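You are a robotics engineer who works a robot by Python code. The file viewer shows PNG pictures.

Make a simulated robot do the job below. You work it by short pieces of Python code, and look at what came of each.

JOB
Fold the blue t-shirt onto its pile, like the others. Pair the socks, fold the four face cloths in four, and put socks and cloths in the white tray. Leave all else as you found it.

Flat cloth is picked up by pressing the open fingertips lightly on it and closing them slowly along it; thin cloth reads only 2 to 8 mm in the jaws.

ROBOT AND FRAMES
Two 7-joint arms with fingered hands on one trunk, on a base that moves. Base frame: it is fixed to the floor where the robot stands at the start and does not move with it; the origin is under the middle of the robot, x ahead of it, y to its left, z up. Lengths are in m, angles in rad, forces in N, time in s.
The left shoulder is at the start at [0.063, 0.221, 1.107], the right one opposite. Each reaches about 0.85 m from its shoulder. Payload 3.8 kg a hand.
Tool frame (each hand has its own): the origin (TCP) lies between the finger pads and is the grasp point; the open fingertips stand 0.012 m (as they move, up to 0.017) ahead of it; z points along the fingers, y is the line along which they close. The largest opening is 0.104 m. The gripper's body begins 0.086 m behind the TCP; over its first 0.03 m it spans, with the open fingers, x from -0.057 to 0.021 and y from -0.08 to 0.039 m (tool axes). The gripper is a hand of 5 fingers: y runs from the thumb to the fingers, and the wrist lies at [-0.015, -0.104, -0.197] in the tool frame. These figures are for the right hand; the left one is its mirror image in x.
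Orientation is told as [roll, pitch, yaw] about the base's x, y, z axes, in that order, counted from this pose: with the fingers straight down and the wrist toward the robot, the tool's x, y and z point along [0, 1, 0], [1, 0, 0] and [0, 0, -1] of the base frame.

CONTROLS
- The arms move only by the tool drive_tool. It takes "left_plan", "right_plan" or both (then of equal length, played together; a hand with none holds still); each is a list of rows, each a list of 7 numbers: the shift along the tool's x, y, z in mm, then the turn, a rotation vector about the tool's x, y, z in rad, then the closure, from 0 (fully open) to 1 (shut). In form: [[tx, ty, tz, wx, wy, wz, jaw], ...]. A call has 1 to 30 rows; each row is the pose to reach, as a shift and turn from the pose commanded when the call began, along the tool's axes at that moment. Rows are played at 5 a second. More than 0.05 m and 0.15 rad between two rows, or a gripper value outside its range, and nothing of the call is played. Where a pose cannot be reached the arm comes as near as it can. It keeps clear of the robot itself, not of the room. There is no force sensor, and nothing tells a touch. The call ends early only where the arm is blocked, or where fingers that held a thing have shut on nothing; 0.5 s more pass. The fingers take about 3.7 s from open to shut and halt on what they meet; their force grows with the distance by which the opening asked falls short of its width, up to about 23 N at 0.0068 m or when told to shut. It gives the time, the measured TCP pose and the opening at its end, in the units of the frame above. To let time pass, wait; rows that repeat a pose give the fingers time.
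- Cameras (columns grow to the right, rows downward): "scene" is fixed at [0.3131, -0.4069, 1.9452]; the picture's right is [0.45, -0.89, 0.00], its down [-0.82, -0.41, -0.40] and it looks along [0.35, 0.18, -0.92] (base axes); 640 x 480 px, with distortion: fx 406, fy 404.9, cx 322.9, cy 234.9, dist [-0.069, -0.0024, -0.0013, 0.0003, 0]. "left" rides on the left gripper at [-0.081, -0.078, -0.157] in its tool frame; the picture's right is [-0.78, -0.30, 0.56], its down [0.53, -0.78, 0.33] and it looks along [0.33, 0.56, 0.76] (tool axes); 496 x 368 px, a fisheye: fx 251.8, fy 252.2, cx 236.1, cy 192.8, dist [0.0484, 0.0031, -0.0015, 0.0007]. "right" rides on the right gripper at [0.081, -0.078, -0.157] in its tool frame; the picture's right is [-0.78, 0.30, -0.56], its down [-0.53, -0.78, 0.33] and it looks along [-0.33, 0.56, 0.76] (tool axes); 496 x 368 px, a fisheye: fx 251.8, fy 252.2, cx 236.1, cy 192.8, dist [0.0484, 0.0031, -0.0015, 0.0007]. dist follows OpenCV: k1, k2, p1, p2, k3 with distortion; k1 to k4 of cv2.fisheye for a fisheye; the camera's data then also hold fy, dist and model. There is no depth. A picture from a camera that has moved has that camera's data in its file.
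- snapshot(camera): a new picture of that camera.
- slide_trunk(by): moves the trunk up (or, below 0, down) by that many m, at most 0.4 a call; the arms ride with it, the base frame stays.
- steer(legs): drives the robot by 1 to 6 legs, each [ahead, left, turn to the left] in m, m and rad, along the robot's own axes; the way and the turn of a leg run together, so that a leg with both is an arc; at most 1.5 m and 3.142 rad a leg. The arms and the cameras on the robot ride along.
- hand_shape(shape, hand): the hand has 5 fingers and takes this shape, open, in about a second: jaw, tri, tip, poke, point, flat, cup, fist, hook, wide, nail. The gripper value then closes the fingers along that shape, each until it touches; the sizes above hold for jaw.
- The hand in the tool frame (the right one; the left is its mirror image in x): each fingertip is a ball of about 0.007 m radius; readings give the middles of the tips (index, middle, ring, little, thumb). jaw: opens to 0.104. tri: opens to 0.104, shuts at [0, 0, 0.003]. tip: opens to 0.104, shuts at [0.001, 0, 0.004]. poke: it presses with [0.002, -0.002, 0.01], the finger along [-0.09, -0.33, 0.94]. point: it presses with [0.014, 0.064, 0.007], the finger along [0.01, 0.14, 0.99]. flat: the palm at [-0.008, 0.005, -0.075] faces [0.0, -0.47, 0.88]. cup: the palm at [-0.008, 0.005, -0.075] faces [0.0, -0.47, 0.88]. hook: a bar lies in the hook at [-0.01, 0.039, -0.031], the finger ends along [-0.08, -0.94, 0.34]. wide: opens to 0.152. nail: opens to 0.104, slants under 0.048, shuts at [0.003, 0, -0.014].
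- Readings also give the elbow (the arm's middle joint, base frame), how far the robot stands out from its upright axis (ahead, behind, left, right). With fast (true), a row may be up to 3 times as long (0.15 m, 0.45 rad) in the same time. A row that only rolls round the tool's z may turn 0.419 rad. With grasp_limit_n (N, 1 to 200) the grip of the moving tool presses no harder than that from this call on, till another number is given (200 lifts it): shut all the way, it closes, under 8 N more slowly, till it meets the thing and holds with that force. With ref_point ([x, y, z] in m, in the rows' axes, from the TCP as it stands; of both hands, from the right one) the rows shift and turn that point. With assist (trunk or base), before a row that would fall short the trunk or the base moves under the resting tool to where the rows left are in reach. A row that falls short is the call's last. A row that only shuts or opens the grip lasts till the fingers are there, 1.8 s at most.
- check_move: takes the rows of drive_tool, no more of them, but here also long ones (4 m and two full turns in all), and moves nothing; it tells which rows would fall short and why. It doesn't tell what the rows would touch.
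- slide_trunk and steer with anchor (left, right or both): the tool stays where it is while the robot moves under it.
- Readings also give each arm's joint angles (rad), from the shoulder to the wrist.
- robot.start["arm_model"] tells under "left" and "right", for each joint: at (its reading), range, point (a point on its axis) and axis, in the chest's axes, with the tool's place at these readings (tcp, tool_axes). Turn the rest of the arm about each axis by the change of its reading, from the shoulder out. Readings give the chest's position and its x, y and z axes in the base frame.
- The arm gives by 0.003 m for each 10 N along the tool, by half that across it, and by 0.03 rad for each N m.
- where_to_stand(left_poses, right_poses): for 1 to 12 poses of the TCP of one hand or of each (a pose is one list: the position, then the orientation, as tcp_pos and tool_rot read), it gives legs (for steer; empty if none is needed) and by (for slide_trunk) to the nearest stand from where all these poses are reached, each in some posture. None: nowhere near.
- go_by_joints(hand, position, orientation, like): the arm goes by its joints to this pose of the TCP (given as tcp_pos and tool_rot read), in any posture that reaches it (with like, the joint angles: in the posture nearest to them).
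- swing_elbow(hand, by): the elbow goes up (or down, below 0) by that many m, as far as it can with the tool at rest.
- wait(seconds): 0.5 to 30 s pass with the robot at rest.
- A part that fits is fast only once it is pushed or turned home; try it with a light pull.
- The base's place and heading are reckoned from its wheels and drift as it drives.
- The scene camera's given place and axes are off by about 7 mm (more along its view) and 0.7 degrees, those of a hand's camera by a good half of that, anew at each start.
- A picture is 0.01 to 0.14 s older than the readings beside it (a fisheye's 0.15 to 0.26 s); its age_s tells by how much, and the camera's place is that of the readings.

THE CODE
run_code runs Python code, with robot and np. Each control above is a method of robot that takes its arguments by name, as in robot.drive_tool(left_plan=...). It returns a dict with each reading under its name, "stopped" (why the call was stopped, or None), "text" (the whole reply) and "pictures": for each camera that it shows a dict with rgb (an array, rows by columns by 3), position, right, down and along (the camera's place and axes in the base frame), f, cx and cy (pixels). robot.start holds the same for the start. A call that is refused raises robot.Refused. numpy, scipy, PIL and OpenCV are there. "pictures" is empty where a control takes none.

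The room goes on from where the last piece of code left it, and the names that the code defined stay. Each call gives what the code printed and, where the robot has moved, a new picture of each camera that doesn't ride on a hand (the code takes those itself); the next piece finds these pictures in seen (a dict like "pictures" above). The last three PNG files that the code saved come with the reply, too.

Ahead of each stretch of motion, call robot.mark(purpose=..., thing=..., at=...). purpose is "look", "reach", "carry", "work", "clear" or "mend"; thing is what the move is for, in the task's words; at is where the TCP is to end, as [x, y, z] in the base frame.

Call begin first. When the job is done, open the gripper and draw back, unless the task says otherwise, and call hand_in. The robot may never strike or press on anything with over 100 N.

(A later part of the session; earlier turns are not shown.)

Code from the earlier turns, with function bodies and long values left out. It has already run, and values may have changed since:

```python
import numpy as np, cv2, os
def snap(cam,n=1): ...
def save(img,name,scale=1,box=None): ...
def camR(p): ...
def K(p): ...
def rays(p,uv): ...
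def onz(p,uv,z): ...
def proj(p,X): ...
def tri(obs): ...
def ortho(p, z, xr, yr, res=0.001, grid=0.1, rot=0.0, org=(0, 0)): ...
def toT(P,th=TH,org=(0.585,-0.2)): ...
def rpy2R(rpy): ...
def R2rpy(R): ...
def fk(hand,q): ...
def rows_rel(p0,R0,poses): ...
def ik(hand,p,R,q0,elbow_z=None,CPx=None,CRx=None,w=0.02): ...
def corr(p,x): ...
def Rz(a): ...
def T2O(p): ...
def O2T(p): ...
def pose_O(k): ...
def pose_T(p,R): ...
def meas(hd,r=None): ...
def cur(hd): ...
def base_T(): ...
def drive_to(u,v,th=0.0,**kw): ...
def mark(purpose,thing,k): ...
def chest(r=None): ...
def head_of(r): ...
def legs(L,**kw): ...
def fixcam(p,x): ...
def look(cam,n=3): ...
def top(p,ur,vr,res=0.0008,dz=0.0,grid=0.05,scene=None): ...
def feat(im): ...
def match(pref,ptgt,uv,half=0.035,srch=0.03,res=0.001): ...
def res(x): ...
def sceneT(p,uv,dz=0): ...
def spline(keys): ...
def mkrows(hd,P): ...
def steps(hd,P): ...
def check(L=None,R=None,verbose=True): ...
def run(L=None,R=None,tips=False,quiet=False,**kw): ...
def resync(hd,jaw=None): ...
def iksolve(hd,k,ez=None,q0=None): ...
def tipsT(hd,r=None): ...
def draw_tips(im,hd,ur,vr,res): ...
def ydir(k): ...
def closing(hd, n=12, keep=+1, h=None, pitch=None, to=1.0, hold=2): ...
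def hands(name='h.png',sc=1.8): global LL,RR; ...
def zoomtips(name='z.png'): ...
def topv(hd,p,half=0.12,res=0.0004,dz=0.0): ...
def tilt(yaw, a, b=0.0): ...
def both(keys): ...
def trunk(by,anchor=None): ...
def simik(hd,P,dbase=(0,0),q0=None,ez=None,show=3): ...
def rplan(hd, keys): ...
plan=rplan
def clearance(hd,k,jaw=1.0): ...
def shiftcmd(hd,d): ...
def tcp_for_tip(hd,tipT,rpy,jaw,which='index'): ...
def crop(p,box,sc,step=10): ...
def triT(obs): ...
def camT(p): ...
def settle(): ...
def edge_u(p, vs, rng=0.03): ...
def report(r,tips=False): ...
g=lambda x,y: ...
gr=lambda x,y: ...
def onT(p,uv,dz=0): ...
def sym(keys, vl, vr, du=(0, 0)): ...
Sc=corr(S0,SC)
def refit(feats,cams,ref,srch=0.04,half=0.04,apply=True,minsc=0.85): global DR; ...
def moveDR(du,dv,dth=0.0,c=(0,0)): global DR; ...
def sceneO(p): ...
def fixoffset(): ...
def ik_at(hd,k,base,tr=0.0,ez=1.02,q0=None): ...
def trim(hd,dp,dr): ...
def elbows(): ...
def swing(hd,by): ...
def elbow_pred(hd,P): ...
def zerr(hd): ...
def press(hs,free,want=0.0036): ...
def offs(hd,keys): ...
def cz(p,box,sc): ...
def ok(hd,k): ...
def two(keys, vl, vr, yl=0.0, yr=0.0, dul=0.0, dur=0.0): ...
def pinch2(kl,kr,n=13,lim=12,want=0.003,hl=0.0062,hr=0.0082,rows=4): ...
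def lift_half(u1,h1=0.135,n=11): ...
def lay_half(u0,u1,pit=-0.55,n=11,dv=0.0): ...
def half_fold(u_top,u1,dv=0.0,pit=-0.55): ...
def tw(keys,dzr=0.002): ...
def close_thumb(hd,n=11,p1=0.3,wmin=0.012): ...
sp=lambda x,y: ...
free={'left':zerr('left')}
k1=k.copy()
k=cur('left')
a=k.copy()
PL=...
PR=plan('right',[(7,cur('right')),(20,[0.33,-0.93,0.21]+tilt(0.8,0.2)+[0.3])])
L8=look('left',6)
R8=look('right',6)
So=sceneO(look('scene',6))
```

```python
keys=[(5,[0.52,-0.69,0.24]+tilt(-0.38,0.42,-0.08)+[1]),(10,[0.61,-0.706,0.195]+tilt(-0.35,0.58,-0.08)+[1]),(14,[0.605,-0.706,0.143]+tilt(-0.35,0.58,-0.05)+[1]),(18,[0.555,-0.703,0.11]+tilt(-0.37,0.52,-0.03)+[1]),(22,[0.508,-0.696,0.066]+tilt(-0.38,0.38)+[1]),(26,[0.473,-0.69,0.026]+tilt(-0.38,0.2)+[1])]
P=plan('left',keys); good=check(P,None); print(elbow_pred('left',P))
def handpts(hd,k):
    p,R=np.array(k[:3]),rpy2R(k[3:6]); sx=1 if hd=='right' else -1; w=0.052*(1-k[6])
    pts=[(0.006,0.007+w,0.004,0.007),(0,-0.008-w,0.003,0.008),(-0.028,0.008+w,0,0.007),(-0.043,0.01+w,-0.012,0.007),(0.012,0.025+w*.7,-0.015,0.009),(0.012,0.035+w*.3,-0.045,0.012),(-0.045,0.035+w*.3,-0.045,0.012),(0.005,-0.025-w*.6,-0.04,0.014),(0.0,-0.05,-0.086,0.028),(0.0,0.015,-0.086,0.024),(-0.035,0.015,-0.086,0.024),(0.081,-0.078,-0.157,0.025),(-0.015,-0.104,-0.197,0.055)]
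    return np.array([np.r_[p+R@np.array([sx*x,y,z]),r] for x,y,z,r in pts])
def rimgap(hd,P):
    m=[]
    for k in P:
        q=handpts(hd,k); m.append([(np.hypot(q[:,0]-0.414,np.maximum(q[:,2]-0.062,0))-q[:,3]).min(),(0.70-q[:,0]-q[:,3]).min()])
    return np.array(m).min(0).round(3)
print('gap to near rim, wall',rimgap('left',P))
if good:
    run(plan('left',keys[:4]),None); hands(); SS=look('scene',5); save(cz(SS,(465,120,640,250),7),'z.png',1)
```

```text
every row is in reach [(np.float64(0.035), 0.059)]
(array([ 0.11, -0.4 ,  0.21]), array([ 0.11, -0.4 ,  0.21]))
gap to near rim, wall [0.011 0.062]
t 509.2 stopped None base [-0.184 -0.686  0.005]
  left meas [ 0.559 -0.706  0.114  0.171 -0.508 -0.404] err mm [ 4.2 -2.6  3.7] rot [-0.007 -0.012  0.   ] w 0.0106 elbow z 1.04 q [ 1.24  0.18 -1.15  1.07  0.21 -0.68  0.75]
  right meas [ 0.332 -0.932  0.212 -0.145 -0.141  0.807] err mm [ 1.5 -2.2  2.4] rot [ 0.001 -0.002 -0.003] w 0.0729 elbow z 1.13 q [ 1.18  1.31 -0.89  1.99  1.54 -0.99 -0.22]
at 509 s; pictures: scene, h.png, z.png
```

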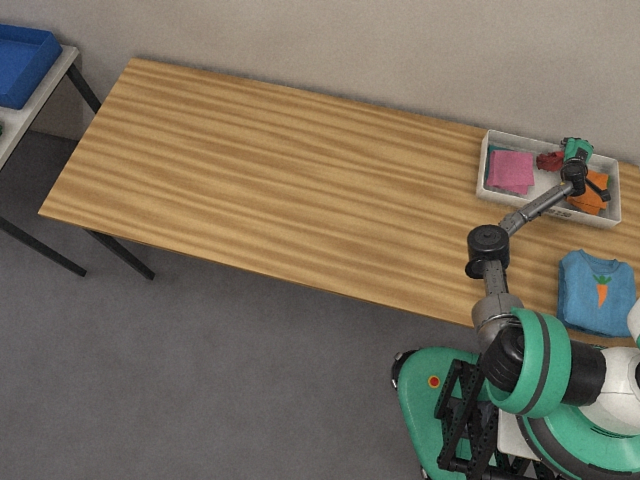

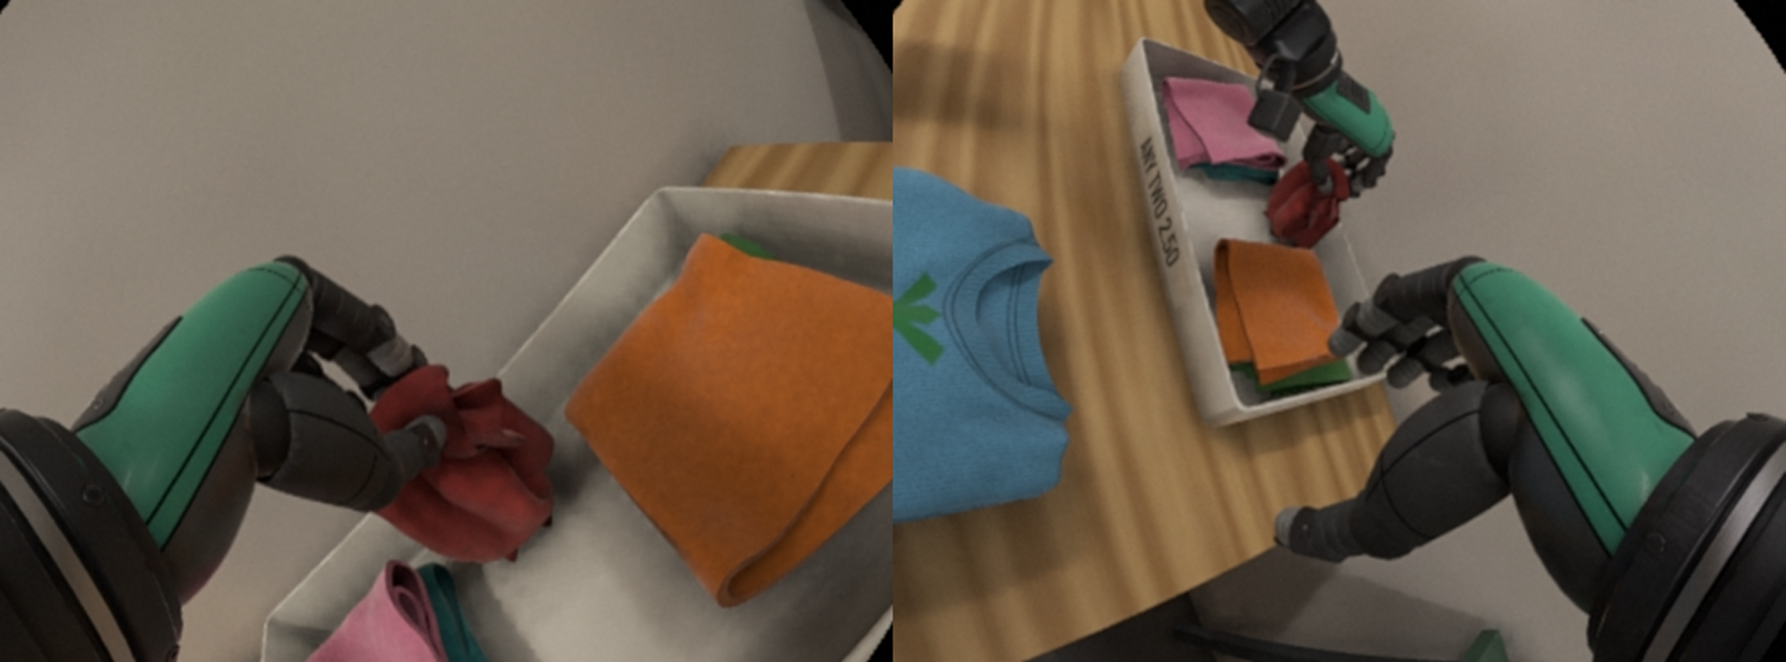

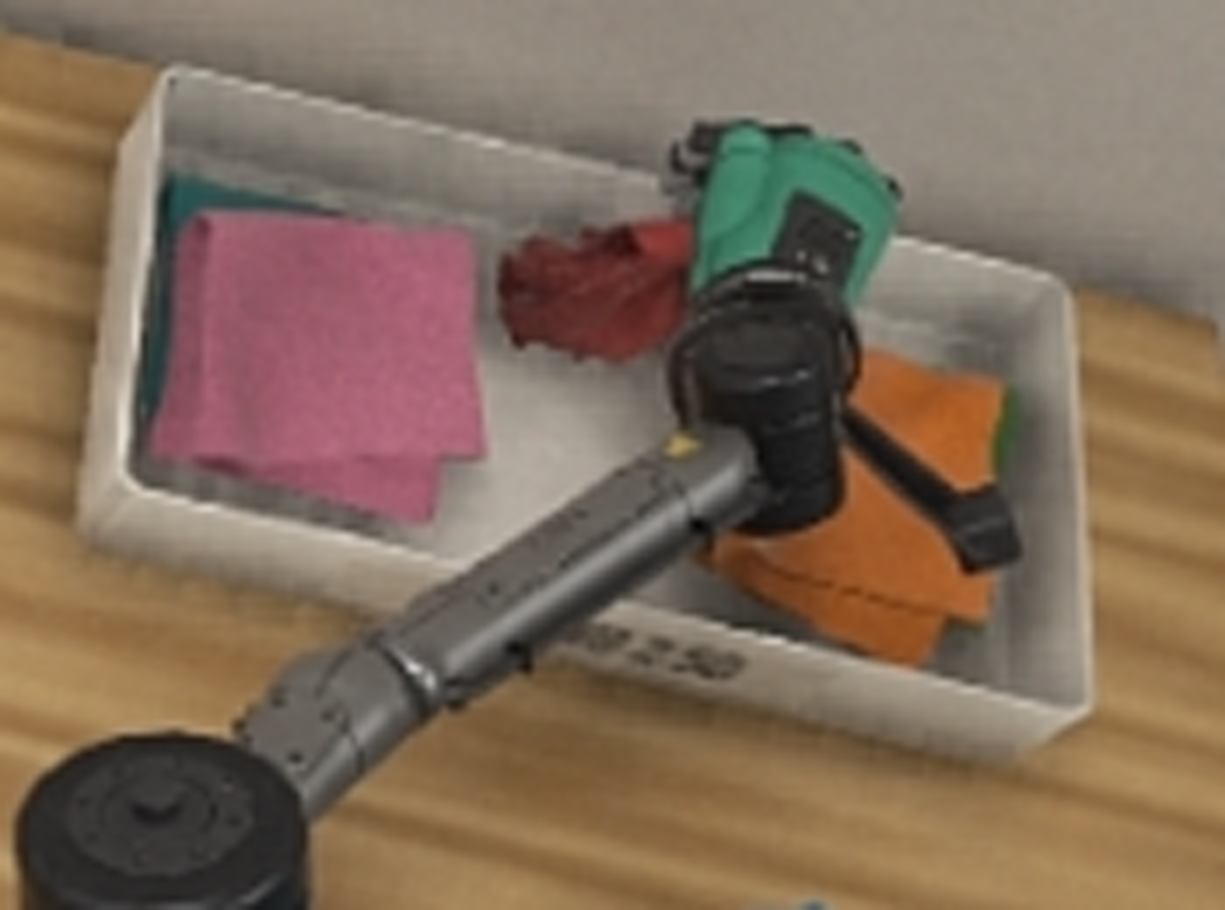

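```python
P=plan('left',[(5,[0.50,-0.697,0.092]+tilt(-0.38,0.42)+[1]),(8,[0.475,-0.692,0.06]+tilt(-0.38,0.28)+[1]),(12,[0.468,-0.688,0.026]+tilt(-0.38,0.13)+[1])])
print(rimgap('left',P))
if check(P,None):
    run(P,None); hands(); SS=look('scene',5); save(cz(SS,(465,120,640,250),7),'z.png',1)
```

```text
[0.01  0.117]
every row is in reach [(np.float64(0.015), 0.051)]
t 511.9 stopped None base [-0.184 -0.686  0.005]
  left meas [ 0.473 -0.691  0.029  0.051 -0.132 -0.381] err mm [ 5.1 -3.2  2.9] rot [-0.002 -0.011  0.002] w 0.0104 elbow z 1.02 q [ 1.17  0.27 -1.18  1.22  0.57 -0.93  0.58]
  right meas [ 0.332 -0.932  0.212 -0.145 -0.141  0.807] err mm [ 1.5 -2.2  2.3] rot [ 0.001 -0.002 -0.003] w 0.0729 elbow z 1.13 q [ 1.18  1.31 -0.89  2.    1.54 -0.99 -0.21]
at 512 s; pictures: scene, h.png, z.png
```

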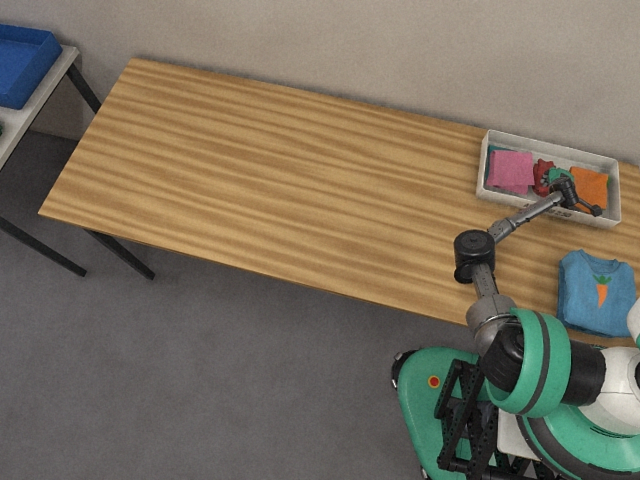

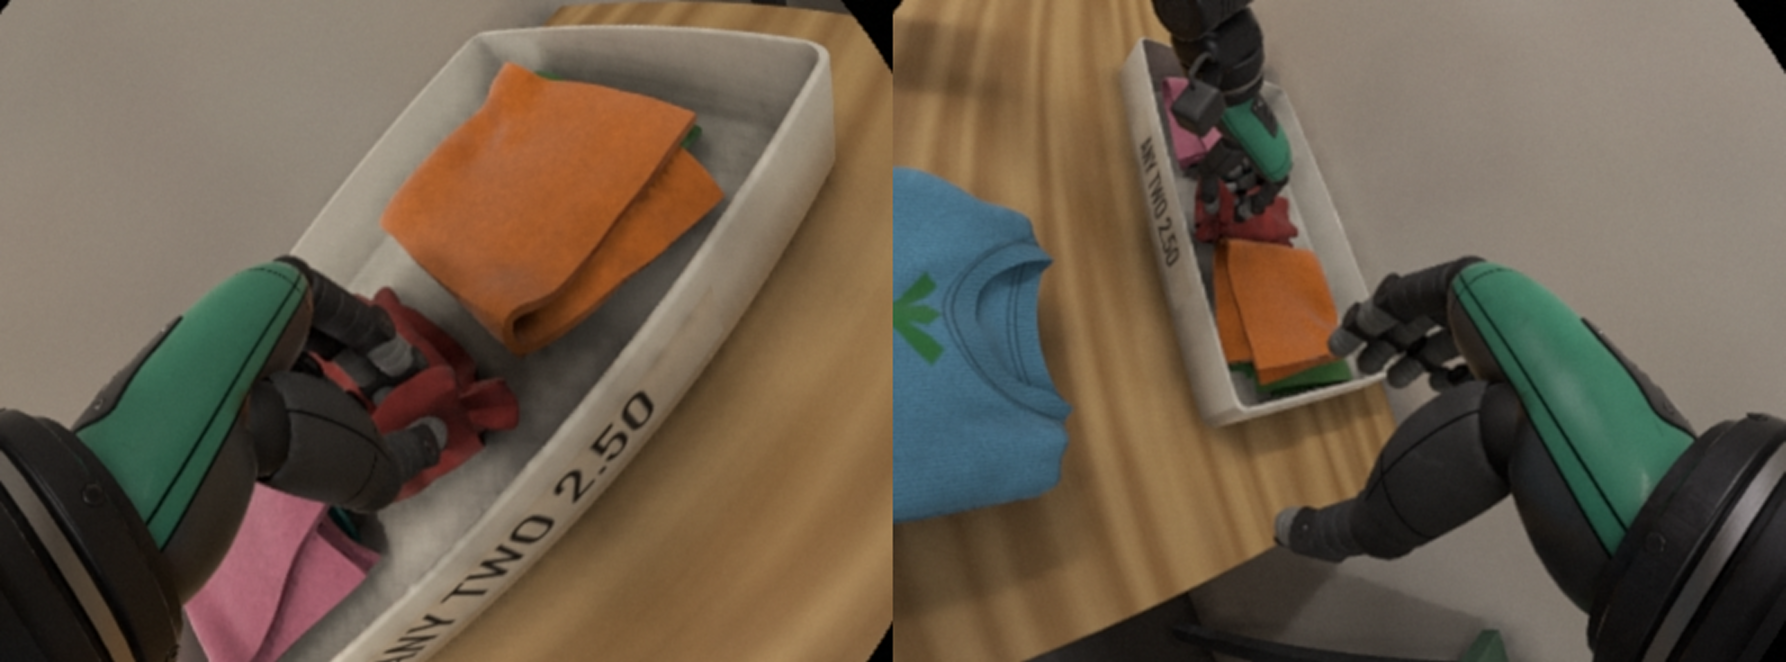

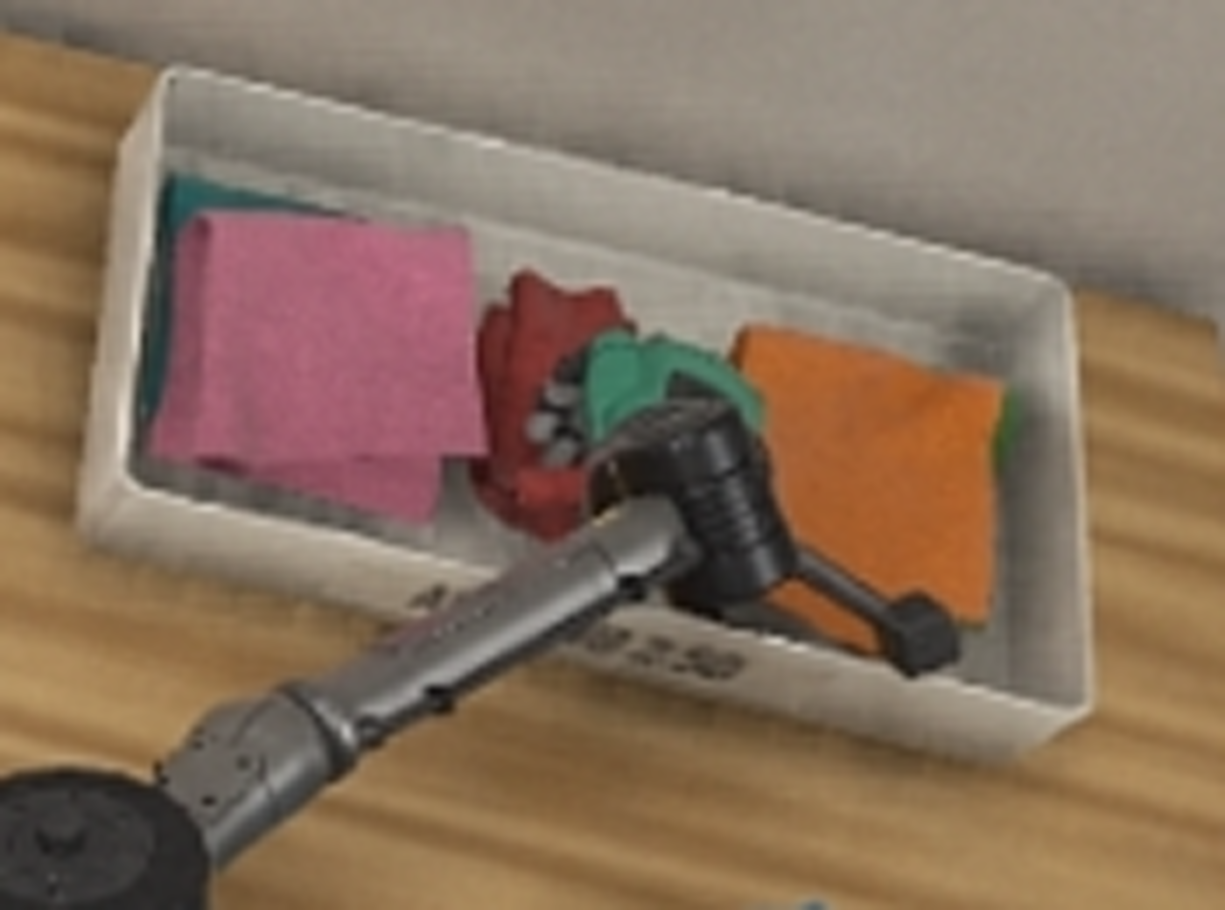

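```python
P=plan('left',[(7,[0.466,-0.688,0.034]+tilt(-0.38,-0.12)+[0.68]),(11,[0.466,-0.688,0.085]+tilt(-0.38,-0.1)+[0.6]),(18,[0.39,-0.59,0.17]+tilt(-0.3,0.0)+[0.3])])
print(rimgap('left',P))
if check(P,None) and rimgap('left',P)[0]>0.004:
    mark('clear','pair of socks',P[-1])
    run(P,None); hands(); SS=look('scene',5); save(cz(SS,(465,120,640,250),7),'z.png',1)
```

```text
[0.01  0.163]
every row is in reach [(np.float64(0.03), 0.051)]
t 516.0 stopped None base [-0.184 -0.686  0.005]
  left meas [ 0.393 -0.592  0.172  0.002 -0.007 -0.299] err mm [ 3.4 -1.9  1.7] rot [-0.    -0.007  0.001] w 0.0751 elbow z 1.07 q [ 1.28  0.65 -1.01  1.75  0.89 -1.38  0.63]
  right meas [ 0.331 -0.932  0.212 -0.145 -0.141  0.807] err mm [ 1.4 -2.1  2.4] rot [ 0.001 -0.002 -0.003] w 0.0729 elbow z 1.13 q [ 1.18  1.31 -0.89  2.    1.54 -0.99 -0.21]
at 516 s; pictures: scene, h.png, z.png
```

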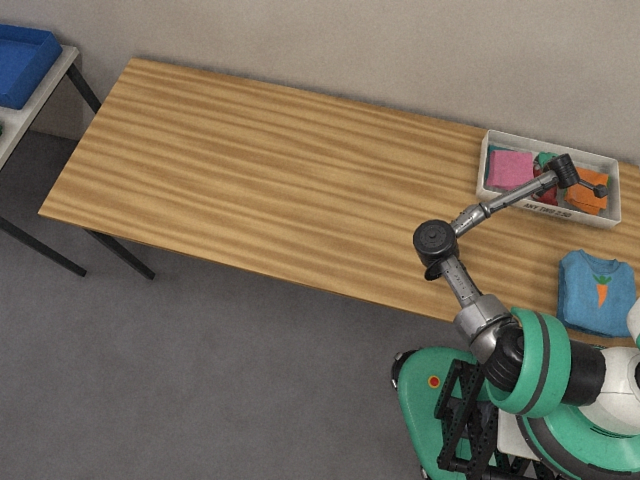

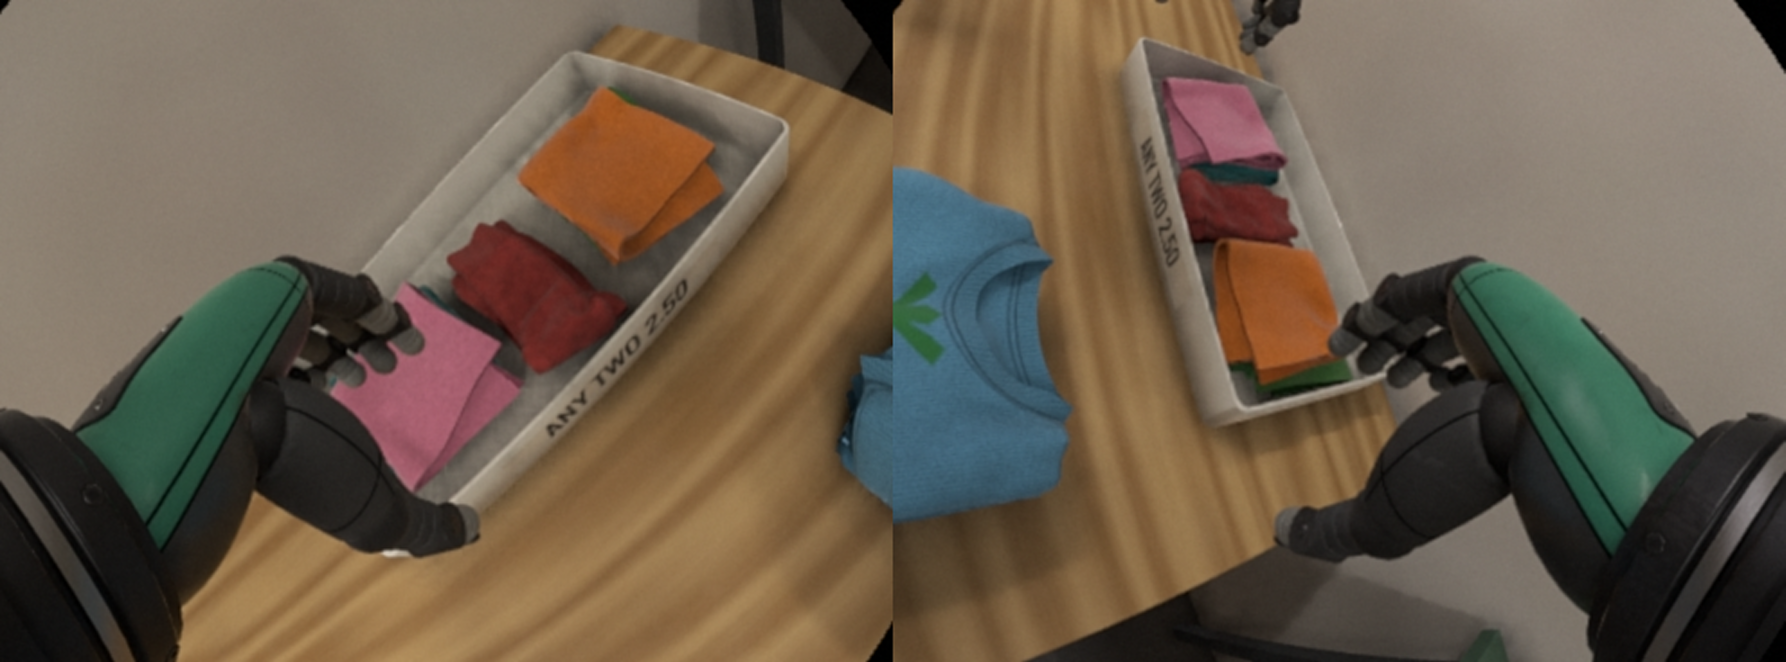

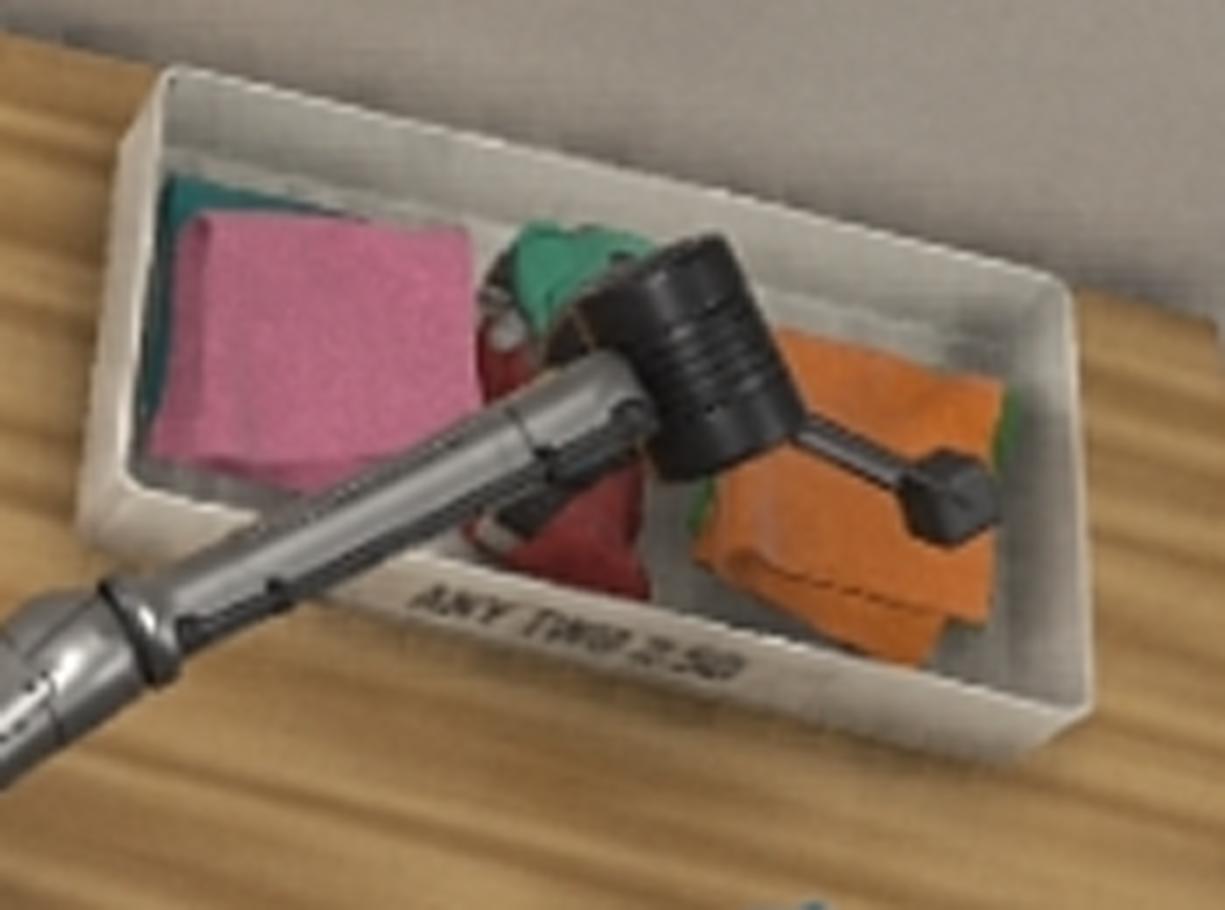

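```python
L8=look('left',8);R8=look('right',8)
save(np.hstack([cz(L8,(230,100,370,230),7),cz(R8,(135,55,255,185),7)]),'z.png',1)
save(top(L8,(0.39,0.67),(-0.93,-0.44),0.0005,0.025,0.02),'t.png',1)
```

```text
at 516 s; pictures: z.png, t.png
```

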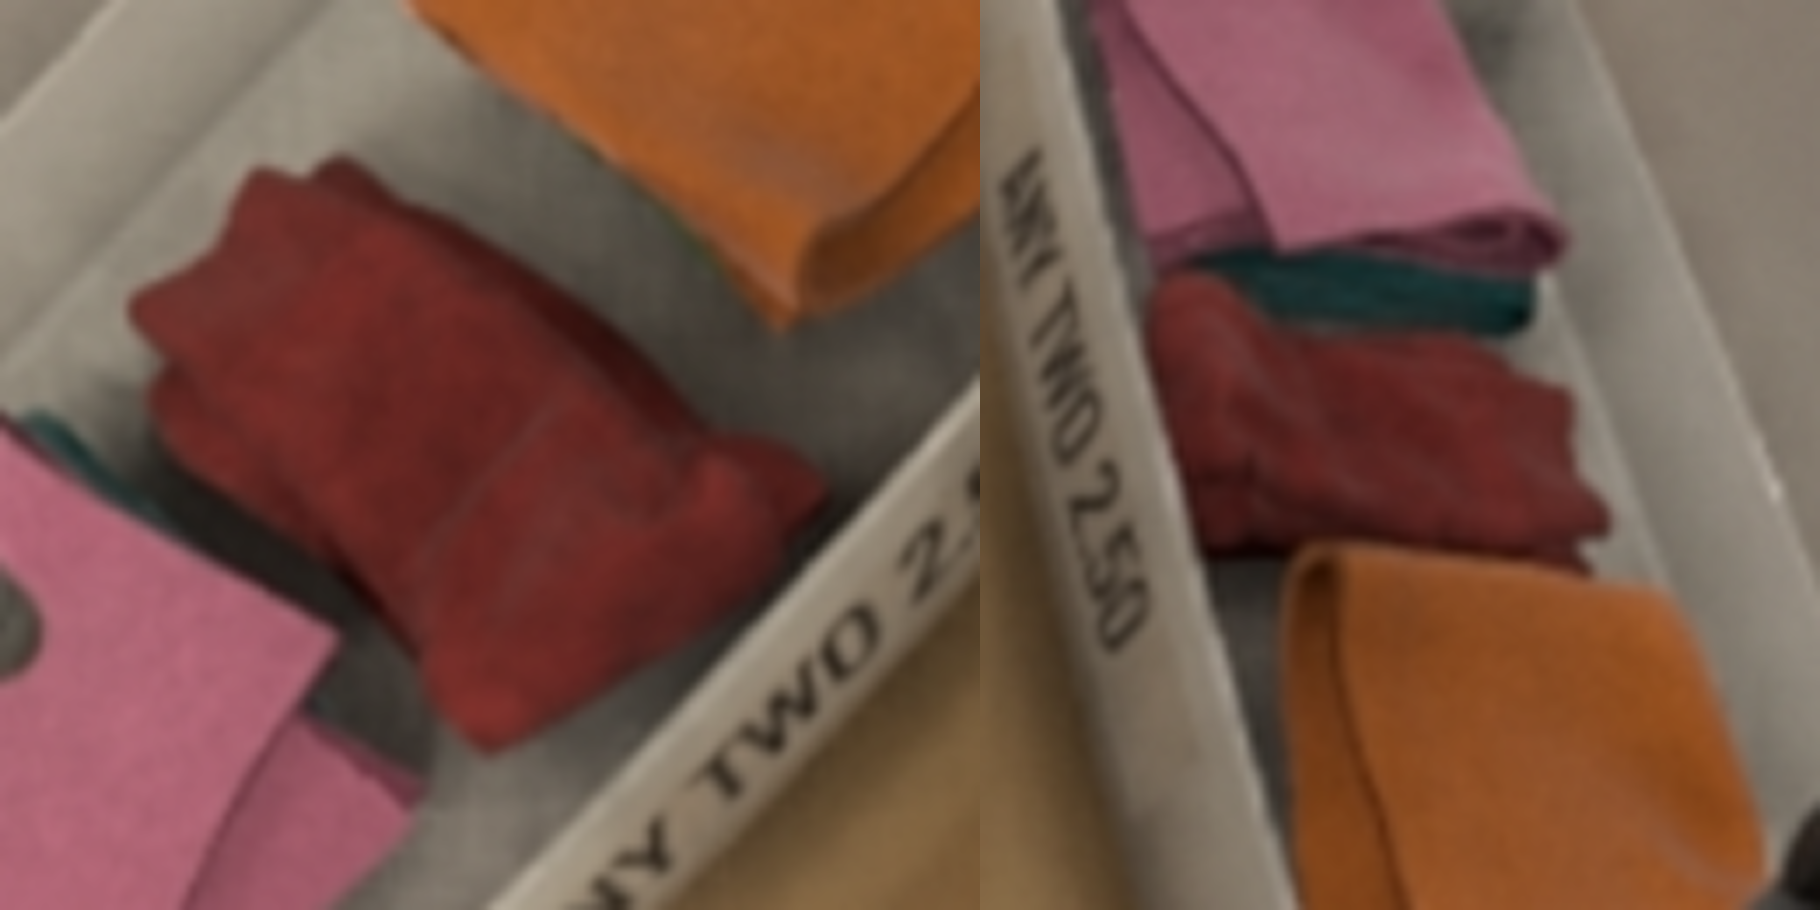

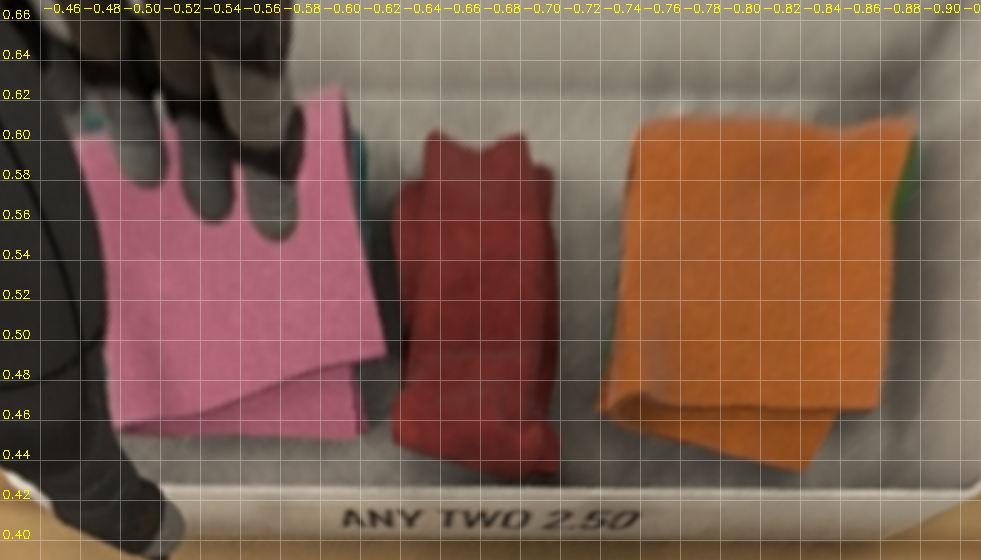

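```python
PL=plan('left',[(8,[0.31,-0.5,0.22]+tilt(-0.4,0.05)+[0.0])]); PR=plan('right',[(8,[0.31,-0.9,0.22]+tilt(0.65,0.1)+[0.0])])
if check(PL,PR):
    mark('clear','tray and shirt pile',[0.0,-0.5,0.22])
    run(PL,PR,quiet=True)
    legs([[-0.3,0.0,0.0]])
    hands(); SS=look('scene',8)
    save(np.hstack([cz(SS,(465,120,640,350),4),cz(Sc,(465,120,640,350),4)]),'z.png',1)
```

```text
every row is in reach [(np.float64(0.024), 0.021), (np.float64(0.007), 0.033)]
t 520.4 stopped None base [-0.492 -0.687 -0.001]
  left meas [ 0.005 -0.504  0.222  0.019 -0.056 -0.402] err mm [ 3.5 -2.2  1.8] rot [-0.004 -0.009  0.   ] w 0.1019 elbow z 1.1 q [ 1.18  1.08 -0.8   2.12  1.15 -1.34  0.5 ]
  right meas [ 0.002 -0.904  0.223 -0.07  -0.082  0.654] err mm [ 1.6 -2.   3.1] rot [-0.006 -0.008  0.003] w 0.0971 elbow z 1.13 q [ 1.27  1.26 -0.93  2.08  1.42 -1.12  0.12]
at 522 s; pictures: scene, h.png, z.png
```

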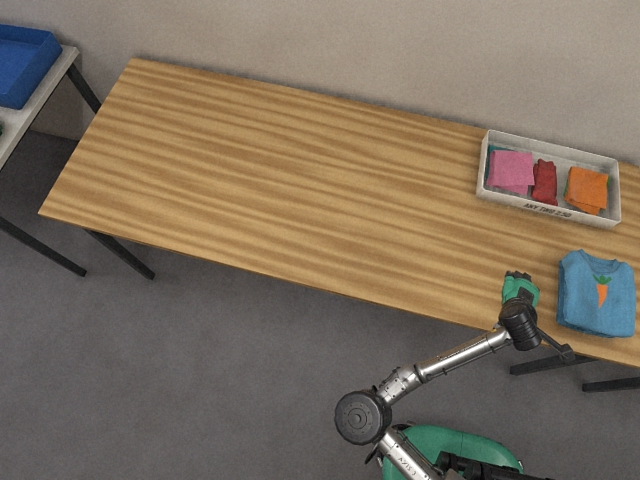

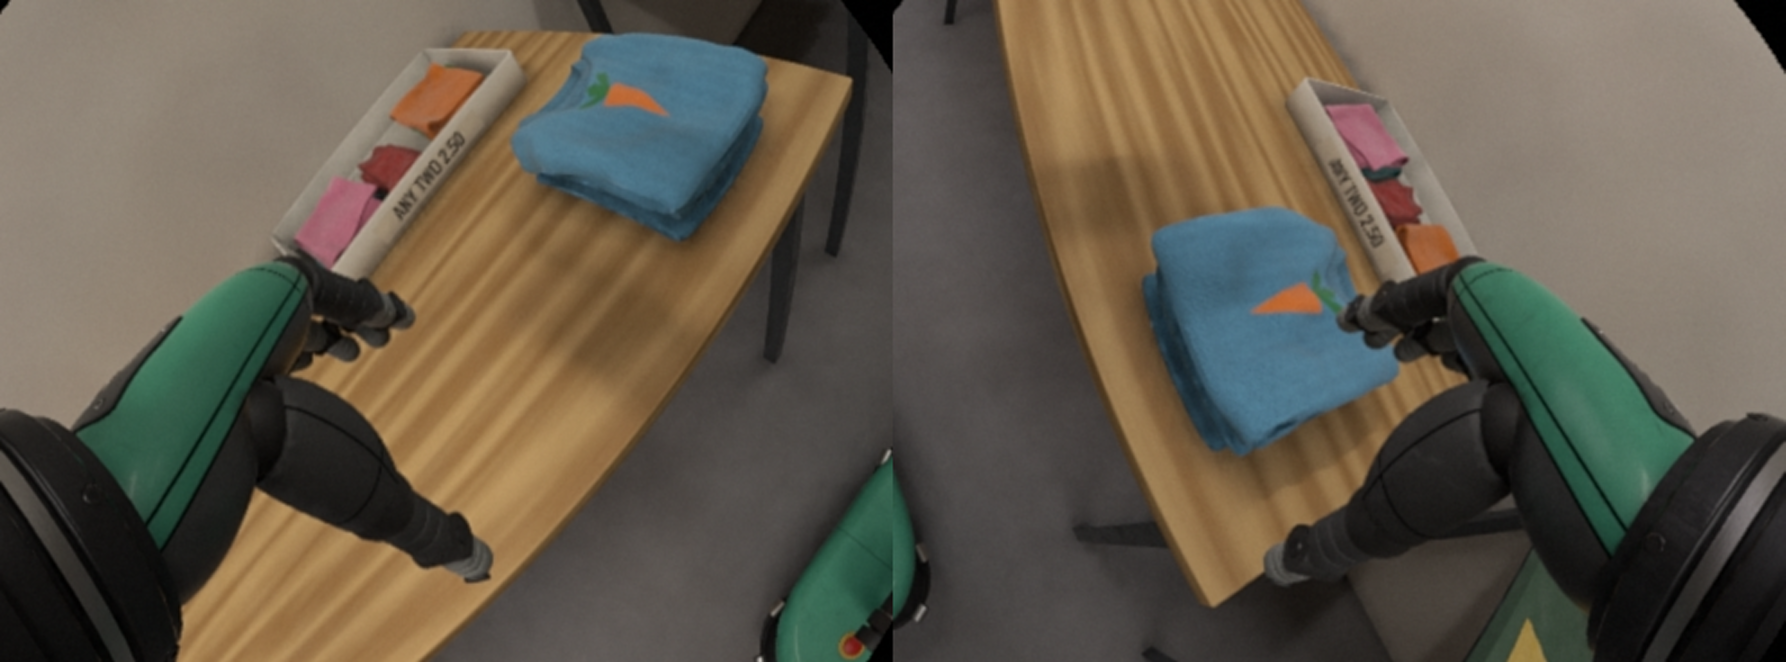

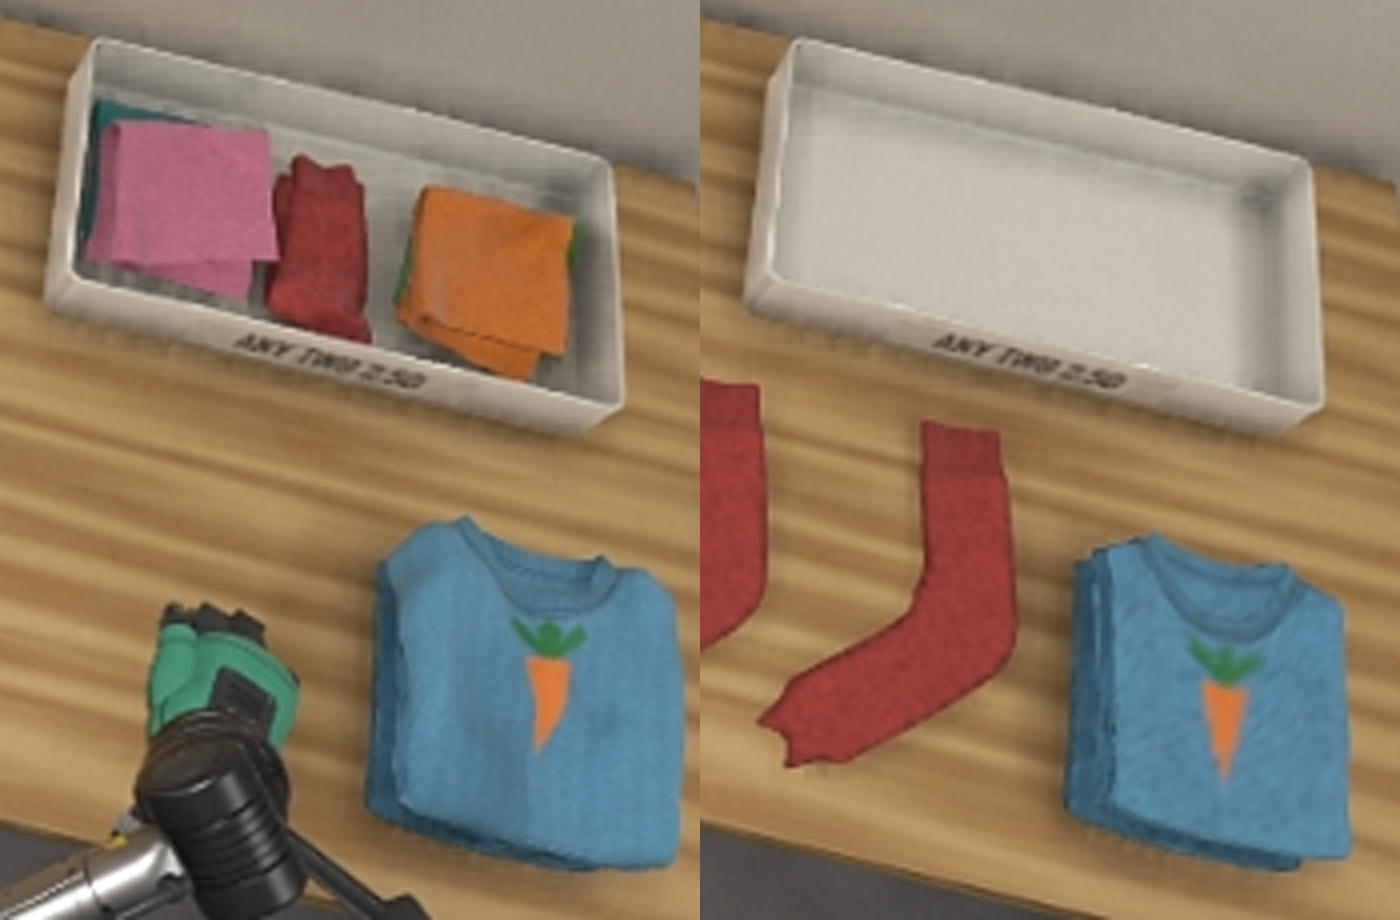

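Request:
hand_in()

```text
Handed in.
```

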